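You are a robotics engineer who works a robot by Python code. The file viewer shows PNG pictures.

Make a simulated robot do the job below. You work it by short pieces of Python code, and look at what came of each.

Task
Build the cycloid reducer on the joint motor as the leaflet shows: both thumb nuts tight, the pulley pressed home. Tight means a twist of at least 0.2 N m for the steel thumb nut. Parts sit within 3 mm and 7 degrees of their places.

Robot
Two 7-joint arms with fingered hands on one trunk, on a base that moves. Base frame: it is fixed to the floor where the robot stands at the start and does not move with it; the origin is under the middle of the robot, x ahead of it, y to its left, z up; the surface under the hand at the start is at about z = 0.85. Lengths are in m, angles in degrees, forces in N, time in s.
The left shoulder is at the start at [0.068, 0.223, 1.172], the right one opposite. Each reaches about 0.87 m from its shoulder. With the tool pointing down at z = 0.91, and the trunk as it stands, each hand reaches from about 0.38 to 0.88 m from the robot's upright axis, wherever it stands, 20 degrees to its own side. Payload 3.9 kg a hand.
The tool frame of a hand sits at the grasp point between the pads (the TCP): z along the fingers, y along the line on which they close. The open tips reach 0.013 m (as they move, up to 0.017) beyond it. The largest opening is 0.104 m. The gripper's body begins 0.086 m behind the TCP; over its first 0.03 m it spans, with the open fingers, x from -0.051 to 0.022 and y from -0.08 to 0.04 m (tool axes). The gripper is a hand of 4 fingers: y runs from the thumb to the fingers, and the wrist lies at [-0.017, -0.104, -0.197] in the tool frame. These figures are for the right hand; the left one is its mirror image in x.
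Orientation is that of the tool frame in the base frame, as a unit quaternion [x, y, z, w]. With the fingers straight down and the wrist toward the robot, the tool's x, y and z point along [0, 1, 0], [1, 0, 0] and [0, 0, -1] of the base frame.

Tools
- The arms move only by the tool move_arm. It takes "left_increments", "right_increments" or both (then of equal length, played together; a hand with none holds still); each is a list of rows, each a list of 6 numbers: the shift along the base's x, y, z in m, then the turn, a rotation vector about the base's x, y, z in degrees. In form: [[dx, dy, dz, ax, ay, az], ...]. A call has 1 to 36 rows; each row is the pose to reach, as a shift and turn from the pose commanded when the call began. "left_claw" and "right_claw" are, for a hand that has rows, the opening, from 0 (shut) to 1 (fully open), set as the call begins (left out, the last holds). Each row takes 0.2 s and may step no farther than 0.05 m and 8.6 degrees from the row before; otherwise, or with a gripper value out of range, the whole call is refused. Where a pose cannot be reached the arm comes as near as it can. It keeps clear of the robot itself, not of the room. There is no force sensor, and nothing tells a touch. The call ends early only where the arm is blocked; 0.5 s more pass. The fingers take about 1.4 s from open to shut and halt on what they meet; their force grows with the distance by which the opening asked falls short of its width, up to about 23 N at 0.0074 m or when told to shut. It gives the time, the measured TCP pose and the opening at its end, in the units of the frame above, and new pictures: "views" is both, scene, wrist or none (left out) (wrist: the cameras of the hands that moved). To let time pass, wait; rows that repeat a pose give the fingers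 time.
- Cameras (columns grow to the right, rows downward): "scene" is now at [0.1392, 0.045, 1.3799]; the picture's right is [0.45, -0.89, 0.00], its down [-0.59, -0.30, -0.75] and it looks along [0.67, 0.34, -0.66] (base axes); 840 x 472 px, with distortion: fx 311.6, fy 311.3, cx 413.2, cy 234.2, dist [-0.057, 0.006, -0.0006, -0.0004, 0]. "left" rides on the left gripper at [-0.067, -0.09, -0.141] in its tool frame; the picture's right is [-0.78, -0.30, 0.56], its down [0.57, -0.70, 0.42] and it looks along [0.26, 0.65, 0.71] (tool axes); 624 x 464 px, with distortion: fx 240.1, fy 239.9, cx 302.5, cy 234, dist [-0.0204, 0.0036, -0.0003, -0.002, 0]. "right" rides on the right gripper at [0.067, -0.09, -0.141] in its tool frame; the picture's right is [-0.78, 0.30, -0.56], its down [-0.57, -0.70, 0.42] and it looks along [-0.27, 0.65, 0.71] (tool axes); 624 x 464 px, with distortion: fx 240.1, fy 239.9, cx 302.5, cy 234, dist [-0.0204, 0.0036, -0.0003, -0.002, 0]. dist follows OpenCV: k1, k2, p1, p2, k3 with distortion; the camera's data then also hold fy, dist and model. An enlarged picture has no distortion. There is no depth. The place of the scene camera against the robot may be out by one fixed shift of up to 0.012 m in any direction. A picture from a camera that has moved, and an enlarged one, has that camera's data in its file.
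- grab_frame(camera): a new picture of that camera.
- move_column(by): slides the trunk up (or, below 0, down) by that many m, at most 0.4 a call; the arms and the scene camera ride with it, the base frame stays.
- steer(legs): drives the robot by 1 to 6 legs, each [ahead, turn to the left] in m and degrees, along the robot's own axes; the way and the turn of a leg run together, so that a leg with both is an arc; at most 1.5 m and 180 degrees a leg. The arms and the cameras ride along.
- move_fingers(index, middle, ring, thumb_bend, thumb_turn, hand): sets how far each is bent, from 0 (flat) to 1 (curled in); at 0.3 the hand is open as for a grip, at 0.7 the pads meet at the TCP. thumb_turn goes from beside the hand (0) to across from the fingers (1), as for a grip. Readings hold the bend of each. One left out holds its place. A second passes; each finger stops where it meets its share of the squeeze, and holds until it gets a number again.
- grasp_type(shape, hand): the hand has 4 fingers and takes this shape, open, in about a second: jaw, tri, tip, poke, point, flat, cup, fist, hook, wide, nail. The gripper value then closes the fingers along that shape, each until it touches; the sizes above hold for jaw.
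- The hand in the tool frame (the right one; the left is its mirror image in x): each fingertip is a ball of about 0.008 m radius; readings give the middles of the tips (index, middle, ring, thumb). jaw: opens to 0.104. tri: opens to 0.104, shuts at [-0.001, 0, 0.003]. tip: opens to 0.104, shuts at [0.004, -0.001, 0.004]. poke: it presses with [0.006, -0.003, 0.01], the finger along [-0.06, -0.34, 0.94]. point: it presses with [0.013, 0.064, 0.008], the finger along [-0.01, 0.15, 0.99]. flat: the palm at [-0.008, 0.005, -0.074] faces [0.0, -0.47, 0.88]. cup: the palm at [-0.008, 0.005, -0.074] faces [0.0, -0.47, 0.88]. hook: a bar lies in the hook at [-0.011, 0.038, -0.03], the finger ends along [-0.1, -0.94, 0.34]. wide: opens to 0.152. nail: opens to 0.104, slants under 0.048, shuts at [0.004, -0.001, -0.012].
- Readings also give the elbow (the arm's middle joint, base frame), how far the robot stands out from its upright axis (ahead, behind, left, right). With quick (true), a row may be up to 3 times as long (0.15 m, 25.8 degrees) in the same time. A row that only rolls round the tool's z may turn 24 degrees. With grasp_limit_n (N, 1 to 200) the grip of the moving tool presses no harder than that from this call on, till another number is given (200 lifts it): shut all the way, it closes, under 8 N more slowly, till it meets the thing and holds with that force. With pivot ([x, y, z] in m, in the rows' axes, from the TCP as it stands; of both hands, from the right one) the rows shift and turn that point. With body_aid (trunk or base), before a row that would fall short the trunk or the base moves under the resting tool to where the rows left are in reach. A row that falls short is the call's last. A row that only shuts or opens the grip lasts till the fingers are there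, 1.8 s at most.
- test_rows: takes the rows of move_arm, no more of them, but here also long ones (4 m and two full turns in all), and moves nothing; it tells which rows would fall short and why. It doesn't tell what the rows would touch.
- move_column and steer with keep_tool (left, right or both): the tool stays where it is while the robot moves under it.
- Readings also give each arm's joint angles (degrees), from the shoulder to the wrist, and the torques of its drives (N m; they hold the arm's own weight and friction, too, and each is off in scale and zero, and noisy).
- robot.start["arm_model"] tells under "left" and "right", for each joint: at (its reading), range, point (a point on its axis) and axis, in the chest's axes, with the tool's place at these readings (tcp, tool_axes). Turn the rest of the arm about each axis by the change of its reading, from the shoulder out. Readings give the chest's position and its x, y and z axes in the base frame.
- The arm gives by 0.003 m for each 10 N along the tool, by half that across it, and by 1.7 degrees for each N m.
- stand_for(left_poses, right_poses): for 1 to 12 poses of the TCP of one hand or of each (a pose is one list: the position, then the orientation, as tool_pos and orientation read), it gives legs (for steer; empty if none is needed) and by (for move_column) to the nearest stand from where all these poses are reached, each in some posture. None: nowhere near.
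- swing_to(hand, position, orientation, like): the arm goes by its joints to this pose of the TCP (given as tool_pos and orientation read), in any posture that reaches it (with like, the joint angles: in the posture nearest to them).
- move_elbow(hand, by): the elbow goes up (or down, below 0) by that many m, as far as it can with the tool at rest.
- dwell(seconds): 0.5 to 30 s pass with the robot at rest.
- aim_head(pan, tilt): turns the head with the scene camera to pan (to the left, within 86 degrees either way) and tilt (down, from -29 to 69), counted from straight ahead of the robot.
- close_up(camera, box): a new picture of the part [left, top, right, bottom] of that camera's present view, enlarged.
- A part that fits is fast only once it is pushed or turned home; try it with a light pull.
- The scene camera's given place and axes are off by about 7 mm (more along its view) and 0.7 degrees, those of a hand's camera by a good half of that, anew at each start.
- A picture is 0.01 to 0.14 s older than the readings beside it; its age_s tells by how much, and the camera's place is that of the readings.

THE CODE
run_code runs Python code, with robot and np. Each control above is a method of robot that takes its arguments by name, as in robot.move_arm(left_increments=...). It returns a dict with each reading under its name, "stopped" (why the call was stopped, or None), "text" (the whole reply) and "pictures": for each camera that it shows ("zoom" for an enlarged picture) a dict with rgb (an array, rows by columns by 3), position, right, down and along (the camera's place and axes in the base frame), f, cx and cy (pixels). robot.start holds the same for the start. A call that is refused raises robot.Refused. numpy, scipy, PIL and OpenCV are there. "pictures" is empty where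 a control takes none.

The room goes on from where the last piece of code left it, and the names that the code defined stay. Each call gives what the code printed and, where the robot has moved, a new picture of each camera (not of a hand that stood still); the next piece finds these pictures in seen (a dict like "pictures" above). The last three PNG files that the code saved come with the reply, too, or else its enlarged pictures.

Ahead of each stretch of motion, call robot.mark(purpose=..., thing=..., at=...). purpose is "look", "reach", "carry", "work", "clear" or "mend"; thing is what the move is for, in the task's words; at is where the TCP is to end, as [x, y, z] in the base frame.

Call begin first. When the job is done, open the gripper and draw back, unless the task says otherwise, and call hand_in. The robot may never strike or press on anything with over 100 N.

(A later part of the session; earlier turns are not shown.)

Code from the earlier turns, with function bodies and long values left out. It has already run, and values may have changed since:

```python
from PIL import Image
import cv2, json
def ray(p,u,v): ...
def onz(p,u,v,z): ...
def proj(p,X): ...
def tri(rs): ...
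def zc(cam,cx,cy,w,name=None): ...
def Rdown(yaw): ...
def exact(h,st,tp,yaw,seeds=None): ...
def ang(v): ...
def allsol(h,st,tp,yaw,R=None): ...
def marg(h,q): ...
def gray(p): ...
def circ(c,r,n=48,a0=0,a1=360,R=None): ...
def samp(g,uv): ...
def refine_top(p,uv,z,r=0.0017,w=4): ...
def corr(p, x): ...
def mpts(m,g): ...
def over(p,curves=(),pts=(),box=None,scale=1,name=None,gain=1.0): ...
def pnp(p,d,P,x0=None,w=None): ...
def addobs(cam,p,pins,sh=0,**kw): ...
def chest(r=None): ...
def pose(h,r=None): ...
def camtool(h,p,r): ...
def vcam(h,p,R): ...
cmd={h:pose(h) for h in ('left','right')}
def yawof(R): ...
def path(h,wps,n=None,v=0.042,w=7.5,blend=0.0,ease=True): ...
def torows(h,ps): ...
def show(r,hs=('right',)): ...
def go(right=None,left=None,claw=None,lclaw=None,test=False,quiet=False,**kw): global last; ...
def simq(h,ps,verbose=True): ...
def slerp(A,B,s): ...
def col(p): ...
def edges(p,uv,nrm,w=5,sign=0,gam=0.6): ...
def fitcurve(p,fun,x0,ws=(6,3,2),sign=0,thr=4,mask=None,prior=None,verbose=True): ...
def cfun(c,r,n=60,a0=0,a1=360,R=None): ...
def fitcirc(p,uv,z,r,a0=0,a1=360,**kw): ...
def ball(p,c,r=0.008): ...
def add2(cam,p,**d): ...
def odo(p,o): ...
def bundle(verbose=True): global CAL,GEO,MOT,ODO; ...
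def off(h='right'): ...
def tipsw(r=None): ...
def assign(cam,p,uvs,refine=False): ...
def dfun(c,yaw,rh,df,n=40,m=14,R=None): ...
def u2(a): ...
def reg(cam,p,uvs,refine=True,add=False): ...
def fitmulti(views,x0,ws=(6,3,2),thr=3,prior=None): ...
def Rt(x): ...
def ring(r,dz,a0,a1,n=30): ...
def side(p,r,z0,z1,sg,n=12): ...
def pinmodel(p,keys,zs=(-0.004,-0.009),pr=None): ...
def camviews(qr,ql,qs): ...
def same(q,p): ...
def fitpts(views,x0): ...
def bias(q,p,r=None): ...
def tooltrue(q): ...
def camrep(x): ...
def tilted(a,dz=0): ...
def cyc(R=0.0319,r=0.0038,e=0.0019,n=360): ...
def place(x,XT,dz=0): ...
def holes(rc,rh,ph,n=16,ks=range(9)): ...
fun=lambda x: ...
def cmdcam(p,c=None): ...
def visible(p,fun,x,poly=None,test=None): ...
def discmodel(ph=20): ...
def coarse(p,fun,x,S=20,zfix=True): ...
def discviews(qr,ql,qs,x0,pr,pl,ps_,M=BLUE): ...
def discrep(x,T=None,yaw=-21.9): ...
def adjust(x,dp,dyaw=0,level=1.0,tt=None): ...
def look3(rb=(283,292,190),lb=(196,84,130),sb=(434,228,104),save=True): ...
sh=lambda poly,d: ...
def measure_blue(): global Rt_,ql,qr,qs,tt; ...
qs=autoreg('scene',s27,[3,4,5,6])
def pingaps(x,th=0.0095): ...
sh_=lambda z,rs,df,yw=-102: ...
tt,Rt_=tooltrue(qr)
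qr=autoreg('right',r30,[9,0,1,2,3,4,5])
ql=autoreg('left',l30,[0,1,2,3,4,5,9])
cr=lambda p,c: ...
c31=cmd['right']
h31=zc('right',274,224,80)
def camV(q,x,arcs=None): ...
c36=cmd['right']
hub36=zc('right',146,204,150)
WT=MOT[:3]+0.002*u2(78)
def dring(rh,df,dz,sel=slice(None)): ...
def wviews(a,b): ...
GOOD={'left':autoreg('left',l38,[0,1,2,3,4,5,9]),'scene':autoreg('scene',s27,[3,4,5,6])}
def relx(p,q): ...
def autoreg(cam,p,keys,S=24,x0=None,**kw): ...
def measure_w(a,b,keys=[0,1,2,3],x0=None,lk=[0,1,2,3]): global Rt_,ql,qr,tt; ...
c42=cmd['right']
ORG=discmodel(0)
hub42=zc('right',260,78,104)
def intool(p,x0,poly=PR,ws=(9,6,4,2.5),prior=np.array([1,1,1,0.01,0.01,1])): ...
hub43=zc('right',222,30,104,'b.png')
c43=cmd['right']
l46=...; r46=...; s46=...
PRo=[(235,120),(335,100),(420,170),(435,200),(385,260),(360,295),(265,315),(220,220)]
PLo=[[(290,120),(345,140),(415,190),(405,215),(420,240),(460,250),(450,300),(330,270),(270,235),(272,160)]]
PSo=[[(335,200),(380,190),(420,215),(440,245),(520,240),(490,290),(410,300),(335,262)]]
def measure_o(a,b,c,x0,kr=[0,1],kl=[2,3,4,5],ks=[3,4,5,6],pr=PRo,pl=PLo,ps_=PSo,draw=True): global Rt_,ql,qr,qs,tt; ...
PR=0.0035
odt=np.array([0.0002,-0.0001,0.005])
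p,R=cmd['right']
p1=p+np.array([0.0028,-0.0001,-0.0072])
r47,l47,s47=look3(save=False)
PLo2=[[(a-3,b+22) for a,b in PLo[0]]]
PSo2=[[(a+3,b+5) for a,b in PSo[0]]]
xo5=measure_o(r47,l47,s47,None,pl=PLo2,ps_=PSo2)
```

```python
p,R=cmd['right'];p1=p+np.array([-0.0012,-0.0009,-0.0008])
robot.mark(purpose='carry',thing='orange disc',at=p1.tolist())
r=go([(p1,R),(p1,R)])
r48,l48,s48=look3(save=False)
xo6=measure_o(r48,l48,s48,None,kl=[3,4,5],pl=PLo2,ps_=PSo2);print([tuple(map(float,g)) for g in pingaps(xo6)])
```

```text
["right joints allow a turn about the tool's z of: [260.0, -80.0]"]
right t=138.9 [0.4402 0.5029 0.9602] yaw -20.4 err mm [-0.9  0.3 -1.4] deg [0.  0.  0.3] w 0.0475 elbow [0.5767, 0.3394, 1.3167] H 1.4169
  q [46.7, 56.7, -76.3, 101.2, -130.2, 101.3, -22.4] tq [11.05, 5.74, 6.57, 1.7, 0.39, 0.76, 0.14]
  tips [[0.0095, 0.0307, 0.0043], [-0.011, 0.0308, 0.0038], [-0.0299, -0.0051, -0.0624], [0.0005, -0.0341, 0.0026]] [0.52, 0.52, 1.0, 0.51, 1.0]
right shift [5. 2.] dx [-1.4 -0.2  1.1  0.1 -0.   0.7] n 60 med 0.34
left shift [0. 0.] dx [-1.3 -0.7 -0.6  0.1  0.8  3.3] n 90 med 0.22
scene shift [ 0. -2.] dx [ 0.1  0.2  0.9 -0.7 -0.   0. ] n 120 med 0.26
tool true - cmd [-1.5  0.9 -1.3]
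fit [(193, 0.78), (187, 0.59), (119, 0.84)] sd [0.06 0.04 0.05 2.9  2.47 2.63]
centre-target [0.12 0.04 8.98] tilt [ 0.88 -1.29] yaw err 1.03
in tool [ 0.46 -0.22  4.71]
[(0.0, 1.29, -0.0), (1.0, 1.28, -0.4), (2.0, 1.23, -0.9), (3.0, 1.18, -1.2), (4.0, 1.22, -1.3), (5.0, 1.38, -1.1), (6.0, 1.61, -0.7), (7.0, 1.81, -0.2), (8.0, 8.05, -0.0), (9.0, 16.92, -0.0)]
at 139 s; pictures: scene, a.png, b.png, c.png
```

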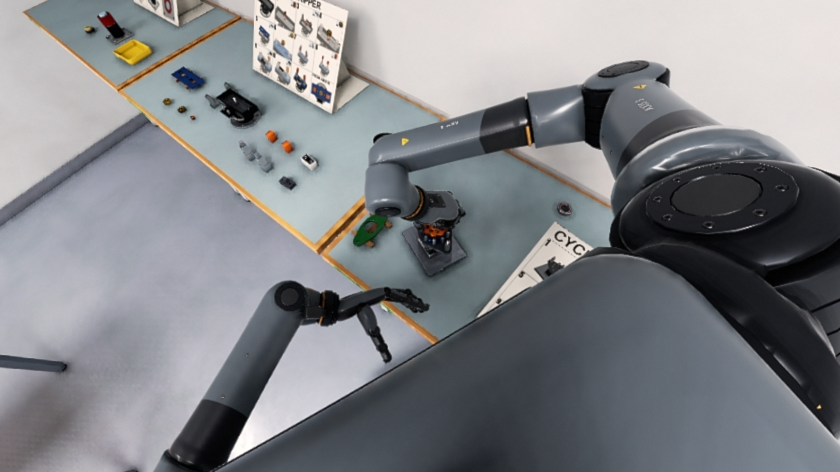

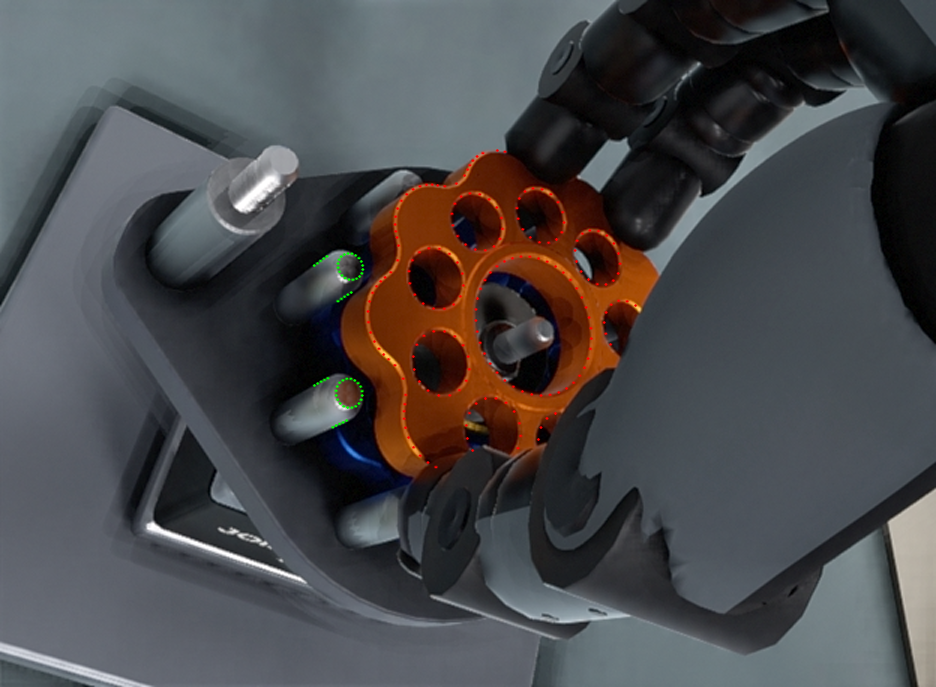

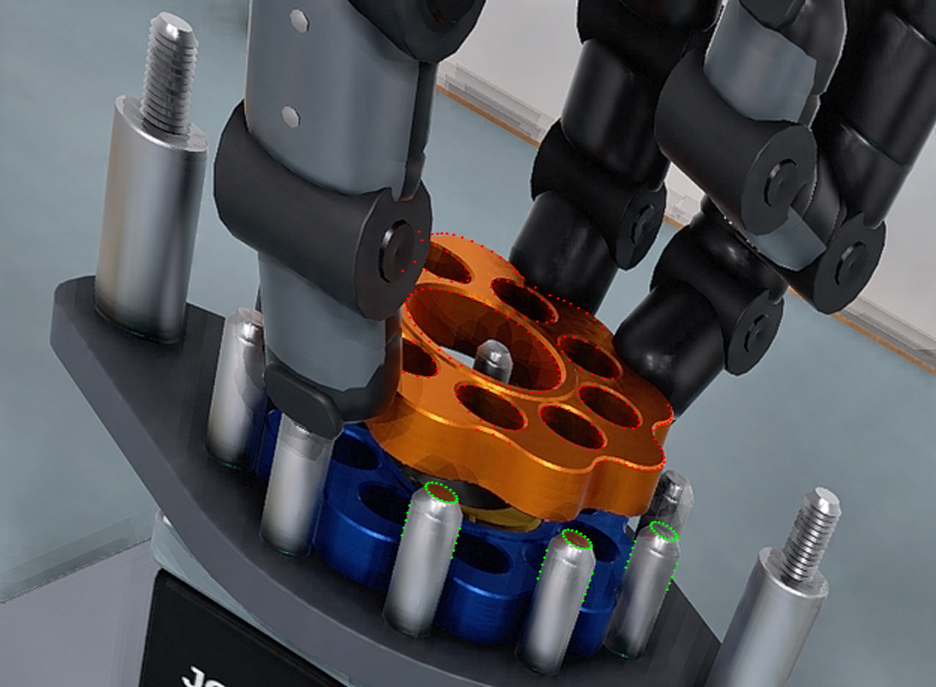

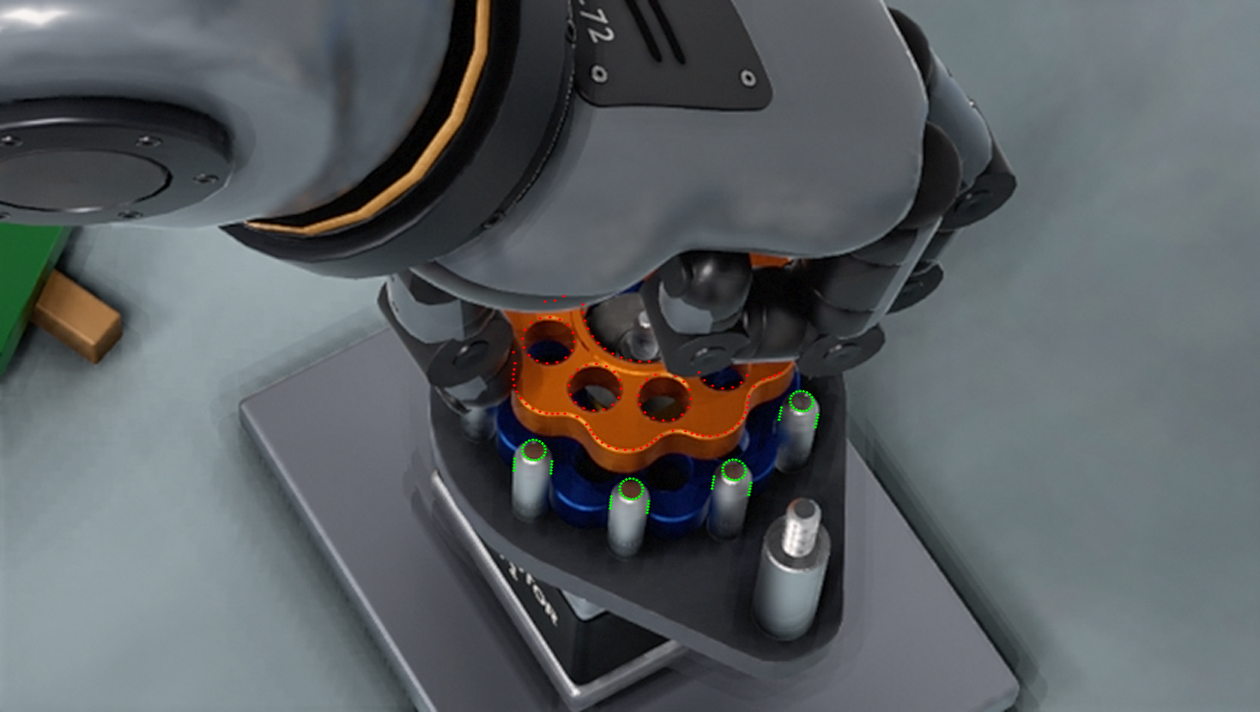

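```python
p,R=cmd['right']
robot.mark(purpose='clear',thing='orange disc',at=p.tolist())
r=go([(p,R)]*2,claw=0.058/0.104)
r49,l49,s49=look3()
```

```text
["right joints allow a turn about the tool's z of: [260.0, -80.0]"]
right t=140.3 [0.4402 0.503  0.9603] yaw -20.4 err mm [-0.9  0.4 -1.3] deg [0.  0.  0.3] w 0.0572 elbow [0.5767, 0.3394, 1.3167] H 1.4169
  q [46.7, 56.7, -76.3, 101.2, -130.2, 101.3, -22.4] tq [11.3, 6.23, 6.31, 1.83, 0.47, 0.78, 0.12]
  tips [[0.0097, 0.0373, 0.0044], [-0.0106, 0.0369, 0.0042], [-0.0301, -0.0069, -0.0539], [-0.0005, -0.0377, 0.0032]] [0.48, 0.48, 0.95, 0.48, 1.0]
at 140 s; pictures: scene, right, a.png, b.png, c.png
```

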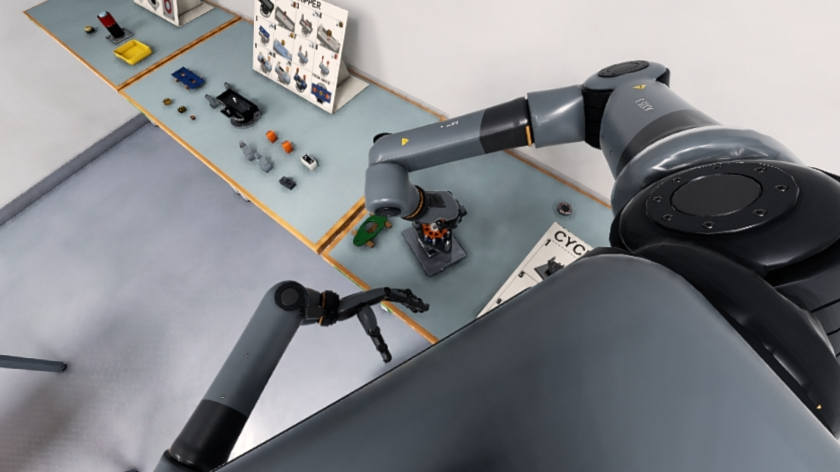

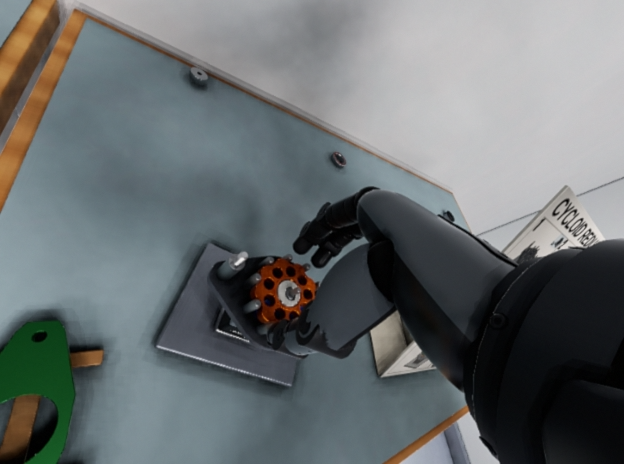

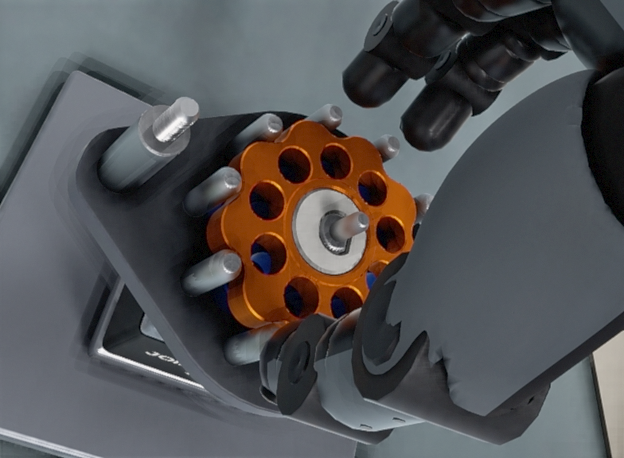

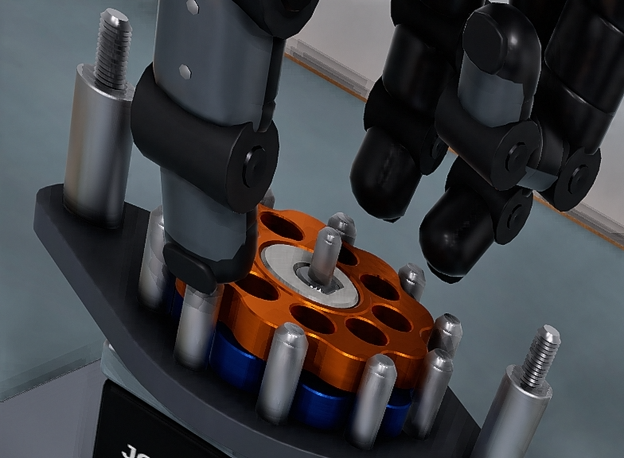

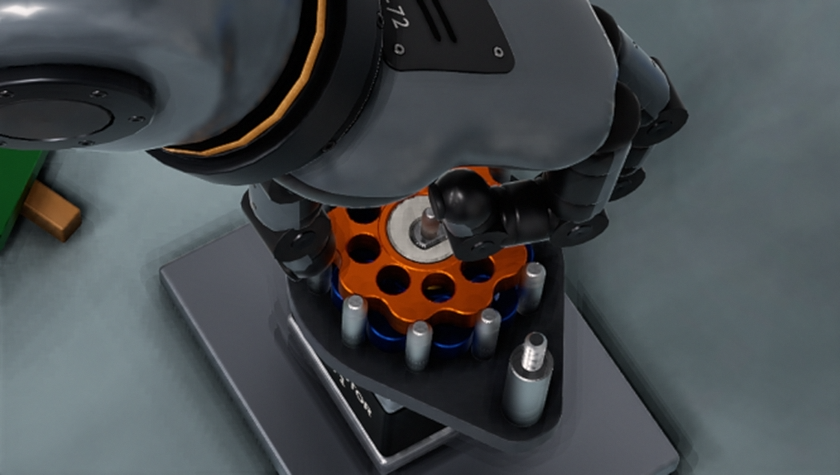

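```python
x0=np.r_[WT+[0,0,-0.0035],0,0,np.radians(-1.8)]
xo7=measure_o(r49,l49,s49,x0,kr=[0,1,9,8],kl=[3,4,5],pr=[(240,140),(335,120),(415,190),(410,240),(360,300),(250,320),(225,230)],pl=[[(265,200),(320,220),(320,250),(350,250),(420,290),(430,340),(300,325),(245,285)]],ps_=[[(340,210),(420,200),(440,260),(520,255),(490,310),(410,320),(335,270)]])
print(c31,c36,c42,c43)
ims=[cv2.resize(z['rgb'],(624,459)) for z in (h31,hub36,hub42,hub43)]
Image.fromarray(np.vstack([np.hstack(ims[:2]),np.hstack(ims[2:])])).save('c.png')
```

```text
right shift [4. 2.] dx [-1.3 -0.4  0.6  0.2  0.6  0.3] n 120 med 0.35
left shift [0. 0.] dx [-1.2 -0.9 -0.3 -0.2  0.2  3.2] n 90 med 0.16
scene shift [ 0. -2.] dx [ 0.2  0.2  2.5 -0.4 -0.1  0.6] n 120 med 0.4
tool true - cmd [-1.7  1.1 -0.6]
fit [(215, 0.59), (146, 0.56), (116, 0.66)] sd [0.05 0.03 0.05 3.07 2.56 1.98]
centre-target [-0.31 -0.27 -3.31] tilt [ 0.24 -0.2 ] yaw err -0.28
in tool [-0.07 -0.26 17.72]
(array([ 0.6983, -0.0594,  0.935 ]), array([[ 0.9994, -0.0349,  0.    ],
       [-0.0349, -0.9994,  0.    ],
       [ 0.    ,  0.    , -1.    ]])) (array([ 0.6931, -0.0462,  0.846 ]), array([[ 0., -1.,  0.],
       [-1., -0.,  0.],
       [ 0.,  0., -1.]])) (array([0.68 , 0.2  , 0.925]), array([[ 0.9272, -0.3746,  0.    ],
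       [-0.3746, -0.9272,  0.    ],
       [ 0.    ,  0.    , -1.    ]])) (array([0.6771, 0.1964, 0.8668]), array([[ 0.8188, -0.5741,  0.    ],
       [-0.5741, -0.8188,  0.    ],
       [ 0.    ,  0.    , -1.    ]]))
at 140 s; pictures: a.png, b.png, c.png
```

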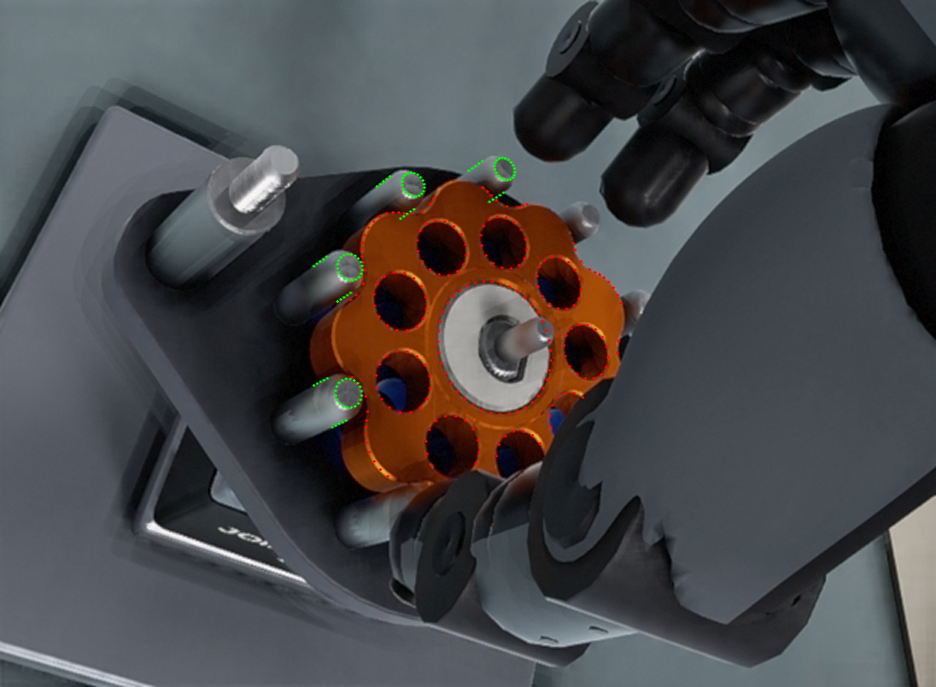

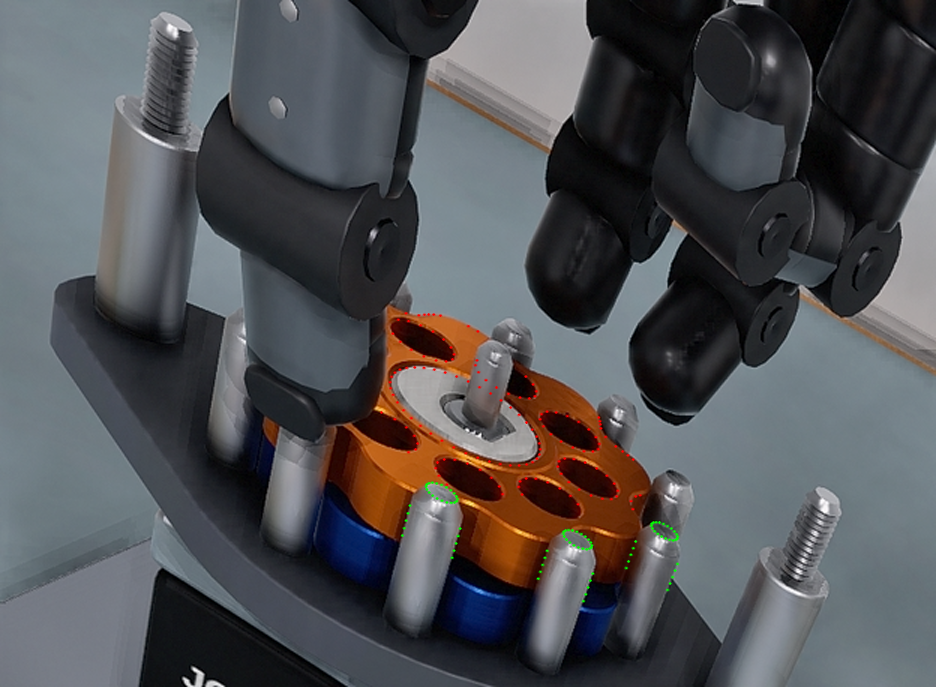

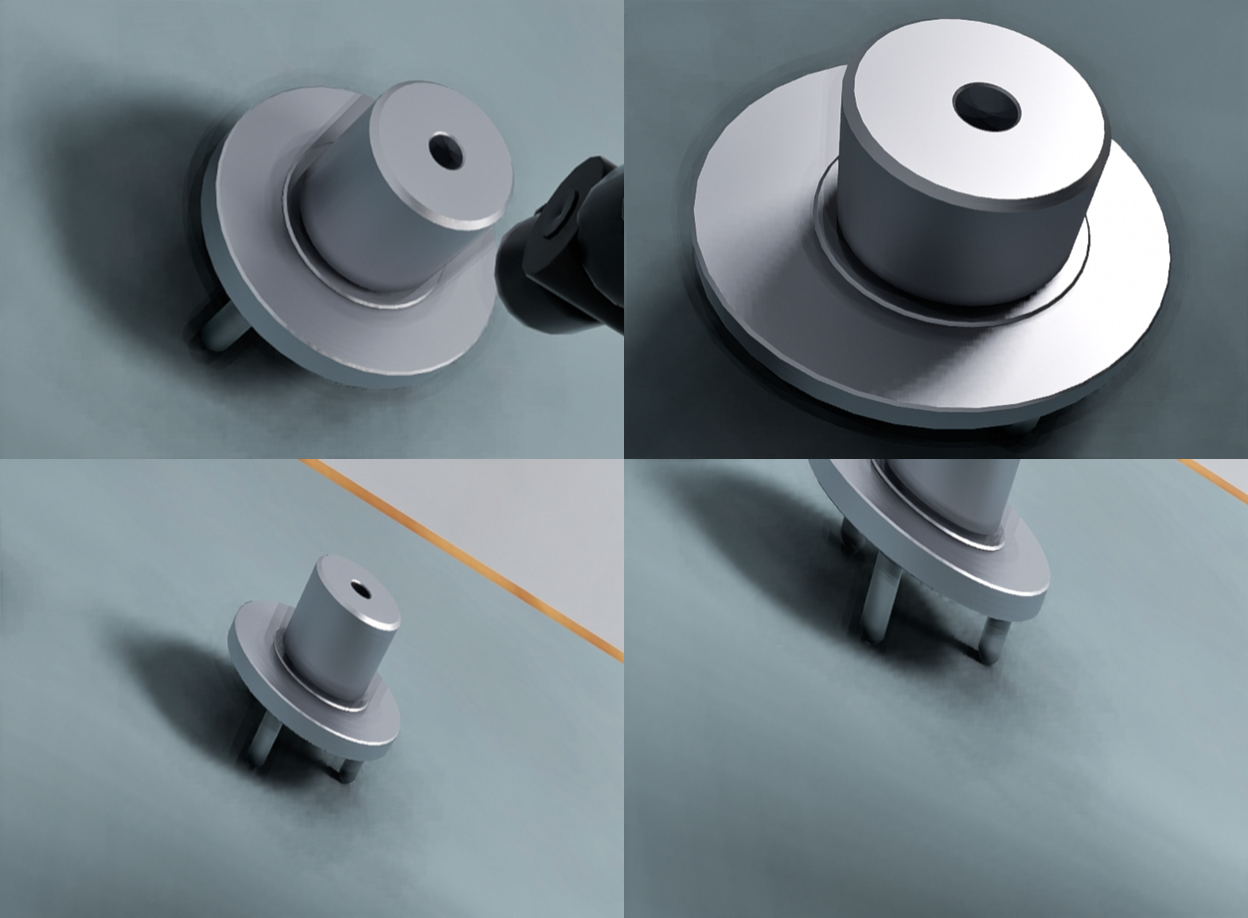

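```python
HV=[cmdcam(h31,c31),cmdcam(hub36,c36),cmdcam(hub42,c42),cmdcam(hub43,c43)]
print([z['rgb'].shape for z in HV])
X,e=tri([ray(HV[0],447,151),ray(HV[1],987-624,107),ray(HV[2],361,590-459)]);print('top',X,e)
X1,e=tri([ray(HV[0],213,343),ray(HV[2],257,762-459),ray(HV[3],874-624,638-459)]);print('pin1',X1,e,np.linalg.norm((X1-X)[:2]),ang(X1-X))
for v,uv in ((HV[2],(347,777-459)),(HV[3],(989-624,658-459)),(HV[3],(852-624,545-459)),(HV[0],(213,343)),(HV[2],(257,762-459)),(HV[3],(874-624,638-459))):
    Y=onz(v,*uv,X1[2]);print(Y,np.linalg.norm((Y-X)[:2]),ang(Y-X))
def hubcurves(p,g):
    # g: x,y,ztop, rtop, rboss, zflange_top(rel), rfl, zfl_bottom(rel), rshoulder, zshoulder
    az=ang(p['position']-g[:3]);c=np.array(g[:3]);L=[]
    L.append(cfun(c,g[3],40));L.append(cfun(c+[0,0,-(g[4]-g[3])],g[4],20,az-80,az+80))
    for sg in (1,-1):L.append(side(p,g[4],-0.003,-0.016,sg,10)(np.r_[c,0,0]))
    L.append(cfun(c+[0,0,g[5]],g[6]-0.0005,40,az-110,az+110));L.append(cfun(c+[0,0,g[7]],g[6],30,az-65,az+65))
    L.append(cfun(c+[0,0,g[9]],g[8],25,az-90,az+90));L.append(cfun(c+[0,0,g[9]],g[4],20,az-70,az+70))
    return np.vstack([l[0] for l in L]),np.vstack([l[1] for l in L])
g0=np.r_[X,0.0115,0.0125,-0.026,0.025,-0.031,0.0145,-0.025]
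ims=[over(v,[hubcurves(v,g0)[0]],gain=1.3) for v in HV]
ims=[cv2.resize(z,(624,459)) for z in ims];Image.fromarray(np.vstack([np.hstack(ims[:2]),np.hstack(ims[2:])])).save('c.png')
```

```text
[(458, 624, 3), (458, 624, 3), (458, 624, 3), (458, 624, 3)]
top [ 0.7184 -0.1526  0.8987] [8.00014028353523e-05, 0.00016459904146395998, 0.00017360617365229562]
pin1 [ 0.7246 -0.1369  0.8498] [0.0011710492941443584, 0.0014153602086433366, 0.0020171463272621436] 0.016885163901781963 68.42941943424935
[ 0.6983 -0.1588  0.8498] 0.021089586814770297 -163.02995047444622
[ 0.6966 -0.1534  0.8498] 0.021862810770499105 -178.03284672496315
[ 0.7264 -0.1671  0.8498] 0.016579228529253556 -61.15320262757629
[ 0.7258 -0.1367  0.8498] 0.017511947238005345 64.99690389652925
[ 0.7249 -0.1396  0.8498] 0.014543510367905221 63.61399582438462
[ 0.7233 -0.1343  0.8498] 0.01897346411486277 75.12012012540629
at 140 s; pictures: c.png
```

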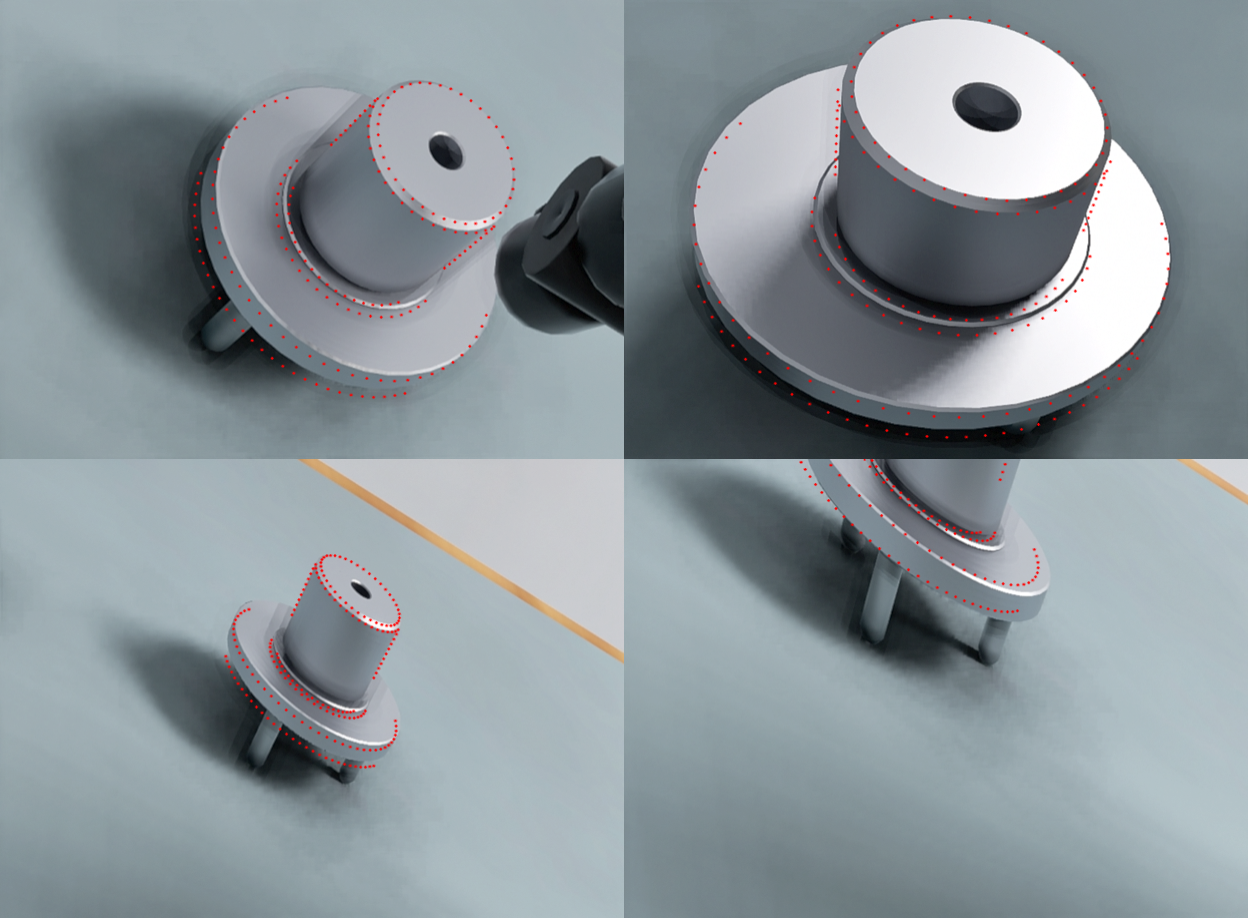

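```python
def hubc(p,c,g,az):
    # g: rtop, rboss, zflange_top, rfl, zfl_bottom, rshoulder, zshoulder
    L=[cfun(c,g[0],40),cfun(c+[0,0,-(g[1]-g[0])],g[1],20,az-80,az+80)]
    for sg in (1,-1):L.append(side(p,g[1],-0.003,-0.016,sg,10)(np.r_[c,0,0]))
    L+=[cfun(c+[0,0,g[2]],g[3]-0.0005,40,az-110,az+110),cfun(c+[0,0,g[4]],g[3],30,az-65,az+65),cfun(c+[0,0,g[6]],g[5],25,az-90,az+90)]
    return np.vstack([l[0] for l in L]),np.vstack([l[1] for l in L])
def mk(i):
    p=HV[i];az=ang(p['position']-X)
    return lambda y:hubc(p,y[:3]+y[10+2*i]*p['right']+y[11+2*i]*p['down'],y[3:10],az)
y0=np.r_[X,0.0112,0.0122,-0.0245,0.025,-0.0292,0.014,-0.0235,np.zeros(8)];y0[16:18]=[0.002,0.002]
V=[(HV[i],mk(i)) for i in range(4)]
y=fitmulti(V,y0,ws=(8,5,3,2),thr=2,prior=np.r_[np.ones(10),np.full(8,0.0005)])
print((y*1000).round(2));HG=y[3:10].copy();HUB=y[:3].copy()
def pinsides(p,c,ph,k,rp,z0,z1,rc=0.019):
    cc=c+rc*u2(ph+120*k);a=[side(p,rp,z0,z1,sg,8)(np.r_[cc,0,0]) for sg in (1,-1)];return np.vstack([b[0] for b in a]),np.vstack([b[1] for b in a])
cs=[y[:3]+y[10+2*i]*HV[i]['right']+y[11+2*i]*HV[i]['down'] for i in range(4)]
spec=[(0,0,-0.040,-0.046),(2,0,-0.036,-0.046),(2,1,-0.043,-0.047),(3,0,-0.034,-0.046),(3,1,-0.039,-0.046)]
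V2=[(HV[i],(lambda i,k,z0,z1:lambda w:pinsides(HV[i],cs[i],np.degrees(w[0]),k,w[1],z0,z1,w[2]))(i,k,z0,z1)) for i,k,z0,z1 in spec]
w=fitmulti(V2,[np.radians(67),0.0028,0.019],ws=(6,4,2),thr=1.5,prior=np.array([1,1,0.001]));print(np.degrees(w[0]),w[1:])
ims=[over(HV[i],[V[i][1](y)[0]]+[(v[1](w)[0],1) for v in V2 if v[0] is HV[i]]+[(circ(cs[i]+w[2]*u2(np.degrees(w[0])+120*k)+[0,0,-0.049],0.002,12),2) for k in range(3)],gain=1.5) for i in range(4)]
ims=[cv2.resize(z,(624,459)) for z in ims];Image.fromarray(np.vstack([np.hstack(ims[:2]),np.hstack(ims[2:])])).save('c.png')
```

```text
fit [(174, 0.29), (175, 0.37), (174, 0.27), (84, 0.26)] sd [0.76 1.44 1.08 0.07 0.08 0.14 0.16 0.17 0.1  0.14 0.84 0.26 1.15 0.95 0.76 0.6  0.72 0.85]
[ 716.17 -158.52  892.57   11.67   12.69  -25.04   25.84  -30.02   14.47  -23.3    -0.37   -0.57    4.67    1.38    0.51   -4.61    2.16   -1.9 ]
fit [(16, 0.61), (16, 0.36), (16, 0.51), (16, 0.24), (15, 0.41)] sd [2.49 0.04 0.09]
64.65138575716578 [0.0025 0.0193]
at 140 s; pictures: c.png
```

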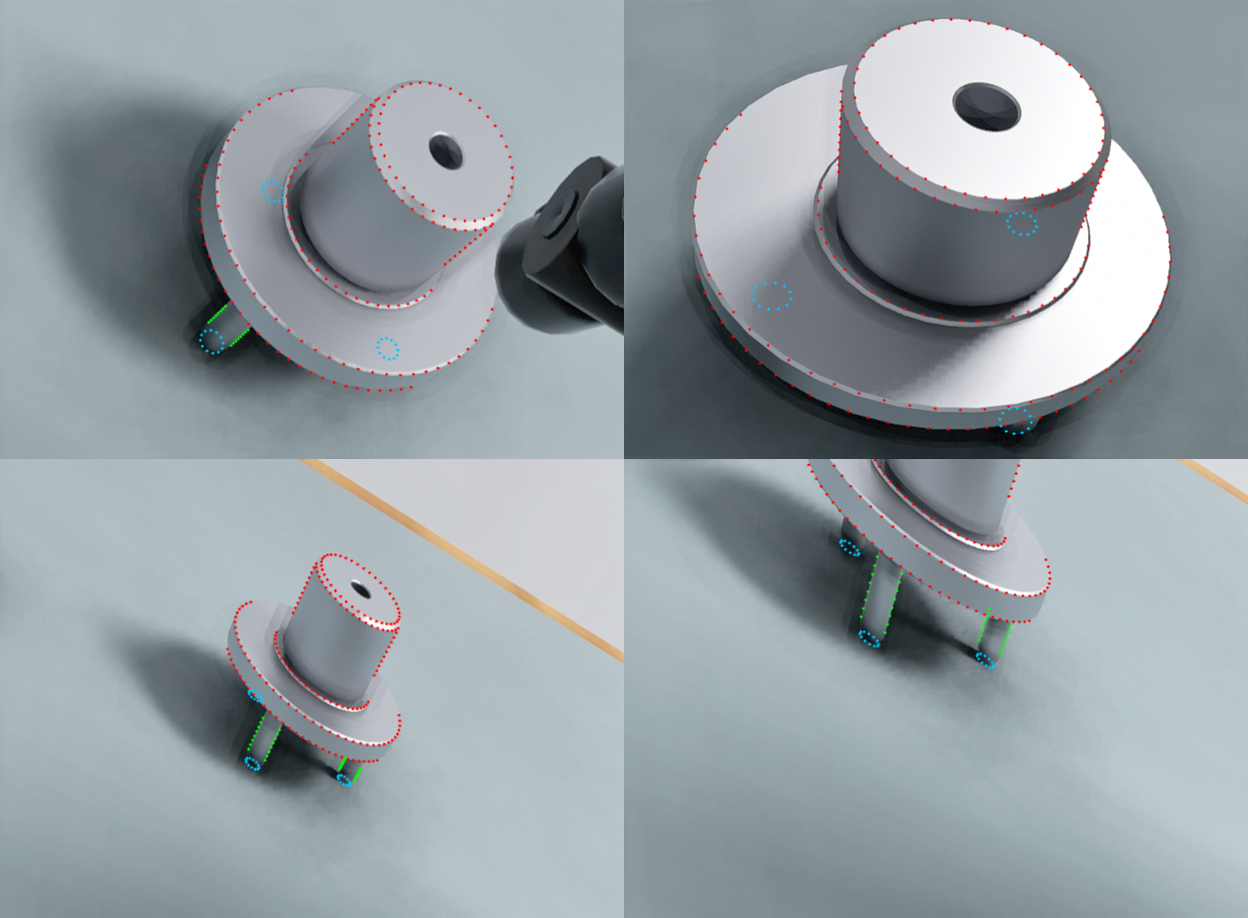

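```python
y=fitmulti(V,y0,ws=(8,5,3,2),thr=2,prior=np.r_[np.full(3,0.00005),np.ones(7),np.full(8,0.0005)])
print((y*1000).round(2));HG=y[3:10].copy();HUB=y[:3].copy()
cs=[y[:3]+y[10+2*i]*HV[i]['right']+y[11+2*i]*HV[i]['down'] for i in range(4)]
w=fitmulti(V2,[np.radians(66),0.0027,0.019],ws=(6,4,2),thr=1.5,prior=np.array([1,1,0.001]));print(np.degrees(w[0]),w[1:])
ims=[over(HV[i],[V[i][1](y)[0]]+[(v[1](w)[0],1) for v in V2 if v[0] is HV[i]]+[(circ(cs[i]+w[2]*u2(np.degrees(w[0])+120*k)+[0,0,-0.0485],0.0015,12),2) for k in range(3)],gain=1.5) for i in range(4)]
ims=[cv2.resize(z,(624,459)) for z in ims];Image.fromarray(np.vstack([np.hstack(ims[:2]),np.hstack(ims[2:])])).save('c.png')
p,R=cmd['right']
for yw in (-75,-95,-115,-135):
    wps=[(p+[0.0,0,0.045],R),([0.62,0.45,1.03],Rdown(-45)),([0.72,0.30,1.04],Rdown(-80)),([0.725,0.05,1.02],Rdown(-92)),([0.7184,-0.1526,0.95],Rdown(yw)),([0.7184,-0.1526,0.89],Rdown(yw))]
    ps=path('right',wps,blend=0.8);print(yw,len(ps),simq('right',ps,verbose=False))
```

```text
fit [(174, 0.33), (175, 0.34), (174, 0.3), (84, 0.29)] sd [0.07 0.07 0.32 0.03 0.03 0.06 0.05 0.07 0.05 0.07 0.2  0.15 0.11 0.19 0.19 0.3  0.16 0.38]
[ 718.42 -152.62  896.35   11.39   12.38  -24.51   25.2   -29.36   14.11  -22.78    1.25   -1.38    0.24   -1.36    1.11   -2.47    2.66    1.22]
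fit [(16, 0.35), (16, 0.37), (16, 0.62), (16, 0.24), (15, 0.61)] sd [2.47 0.03 0.1 ]
64.60141424079433 [0.0025 0.0189]
-75 26 (array([ -10.6454,   89.4065, -108.3972,   69.2996,  -58.4402,    5.0436,  -57.9677]), np.float64(0.05336135438709344))
-95 26 (array([  -9.5689,   88.91  , -111.5993,   68.1107,  -21.4837,   16.1331,  -77.5985]), np.float64(0.07002103138606663))
-115 26 (array([  -8.5789,   85.8019, -114.5983,   60.5405,   -6.7737,   32.2574,  -73.9291]), np.float64(0.08003748902162366))
-135 27 (array([ -10.9908,   80.0833, -116.5226,   48.4771,    5.9524,   50.0479,  -66.3815]), np.float64(0.07585635062574224))
at 140 s; pictures: c.png
```

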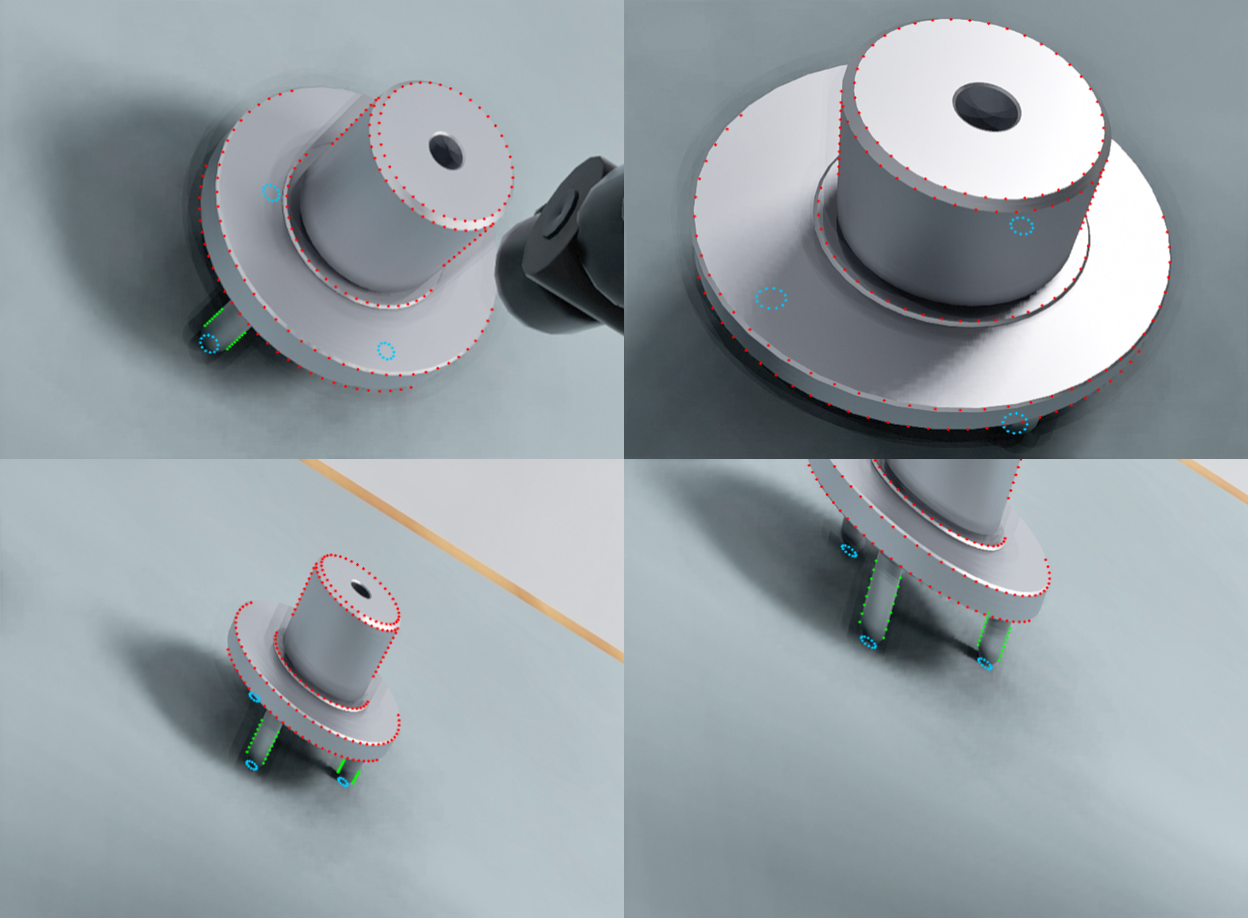

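```python
p,R=cmd['right'];Rg=Rdown(-100);ph=np.array([0.7184,-0.1526,0.925])
up=[(p+[0,0,0.012],R),(p+[0.002,0,0.035],R)]
wps=[(p+[0.0,0,0.05],R),([0.62,0.45,1.03],Rdown(-45)),([0.72,0.30,1.04],Rdown(-80)),([0.725,0.05,1.02],Rdown(-92)),([0.7184,-0.1526,0.965],Rg),(ph,Rg)]
ps=path('right',wps,blend=0.8);print(len(ps),simq('right',ps,verbose=False));print(np.array([a for a,b in ps[:4]]),np.array([a for a,b in ps[-5:]]))
robot.mark(purpose='reach',thing='output hub',at=ph.tolist())
r=go(ps,claw=0.046/0.104)
R50=robot.grab_frame(camera='right')['pictures']['right'];u=proj(cmdcam(R50),HUB+[0,0,-0.02]);print(u)
r50=zc('right',u[0],u[1],130);c50=cmd['right'];q=cmdcam(r50)
over(q,[hubc(q,HUB+[0,0,0.001],HG,ang(q['position']-HUB))[0]],scale=1.5,name='a.png',gain=1.3)
```

```text
26 (array([  -6.984 ,   95.0241, -115.0076,   73.9037,  -16.5005,   18.705 ,  -80.1137]), np.float64(0.08028226701895032))
[[0.4411 0.5026 0.9635]
 [0.4411 0.5026 0.981 ]
 [0.4518 0.4994 1.0119]
 [0.49   0.4882 1.0166]] [[ 0.7203 -0.0952  0.9806]
 [ 0.719  -0.1345  0.9699]
 [ 0.7184 -0.1526  0.9438]
 [ 0.7184 -0.1526  0.9268]
 [ 0.7184 -0.1526  0.925 ]]
["right joints allow a turn about the tool's z of: [70.0, -160.0]"]
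right t=145.9 [ 0.7153 -0.1518  0.9236] yaw -100.0 err mm [-3.1  0.8 -1.4] deg [0.1 0.2 0. ] w 0.0457 elbow [0.6156, 0.0947, 1.4183] H 1.4169
  q [-11.3, 94.9, -109.3, 72.9, -20.4, 19.7, -77.4] tq [-5.19, 17.78, -4.99, -4.05, -0.14, 0.14, 0.11]
  tips [[0.0098, 0.0311, 0.0036], [-0.0109, 0.0302, 0.0045], [-0.0301, -0.0069, -0.0539], [0.0002, -0.0308, 0.0023]] [0.52, 0.52, 0.95, 0.52, 1.0]
[271.1375 300.9992]
at 146 s; pictures: scene, right, a.png
```

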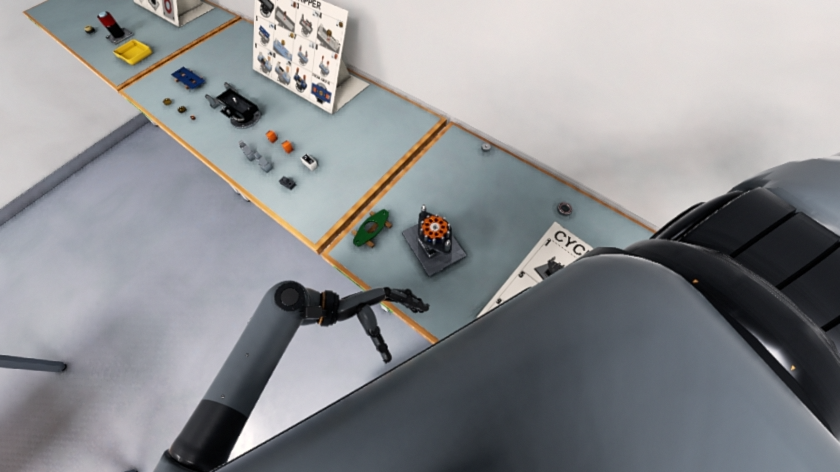

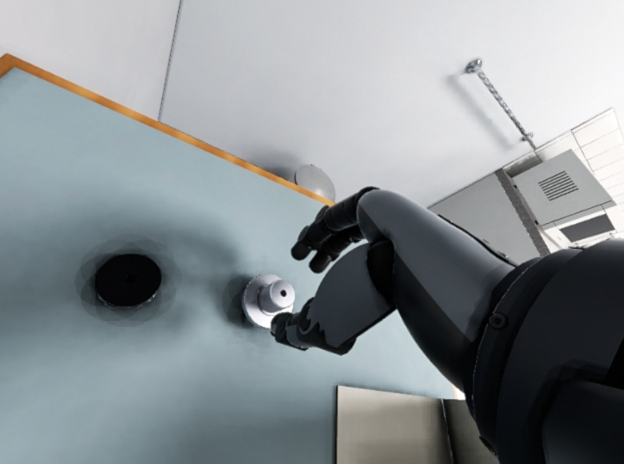

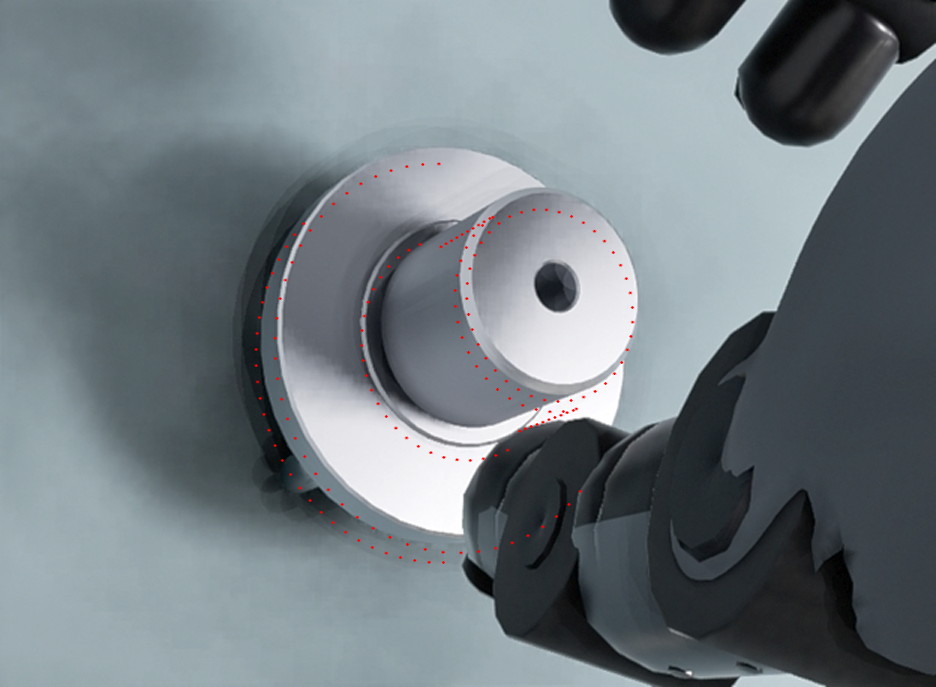

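```python
HG=HG*0.993
def hubM(p,x0,parts='tcsfbh',pins=()):
    az=ang(p['position']-x0[:3]);g=HG;F=[]
    if 't' in parts:F+=[ring(g[0],0,0,360,40)]
    if 'c' in parts:F+=[ring(g[1],-(g[1]-g[0]),az-80,az+80,20)]
    if 's' in parts:F+=[side(p,g[1],-0.003,-0.016,sg,10) for sg in (1,-1)]
    if 'f' in parts:F+=[ring(g[3]-0.0005,g[2],az-130,az+130,50)]
    if 'b' in parts:F+=[ring(g[3],g[4],az-65,az+65,30)]
    if 'h' in parts:F+=[ring(g[5],g[6],az-90,az+90,25)]
    for k,z0,z1 in pins:
        for sg in (1,-1):F.append((lambda s,k:lambda x:s(np.r_[x[:3]+Rt(x)@(0.019*u2(np.degrees(x[5])+120*k)),x[3:5]]))(side(p,0.0025,z0,z1,sg,8),k))
    def f(x):
        L=[a(x) for a in F];return np.vstack([l[0] for l in L]),np.vstack([l[1] for l in L])
    return f
x0=np.r_[HUB,0,0,np.radians(64.6)];M=hubM(q,x0);x=coarse(q,M,x0,S=22)
M=visible(q,M,x,test=lambda uv:~((uv[:,0]>305)&(uv[:,1]>275)))
xh=fitmulti([(q,M)],x,ws=(6,4,2.5),thr=2,prior=np.array([1,1,1,0.002,0.002,0.001]));print(xh[:3],np.degrees(xh[3:]))
over(q,[M(xh)[0],(hubM(q,xh,'',[(0,-0.042,-0.047)])(xh)[0],1)],scale=1.5,name='a.png',gain=1.3)
pu50=zc('right',128,284,104);over(pu50,name='b.png',gain=2.2)
mot50=zc('scene',434,228,104,'c.png');lm50=zc('left',196,84,130)
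```

```text
fit [(167, 0.25)] sd [0.13 0.11 0.29 2.33 3.2  1.43]
[ 0.7194 -0.1538  0.8996] [-0.3421 -0.2229 64.6   ]
at 146 s; pictures: a.png, b.png, c.png
```

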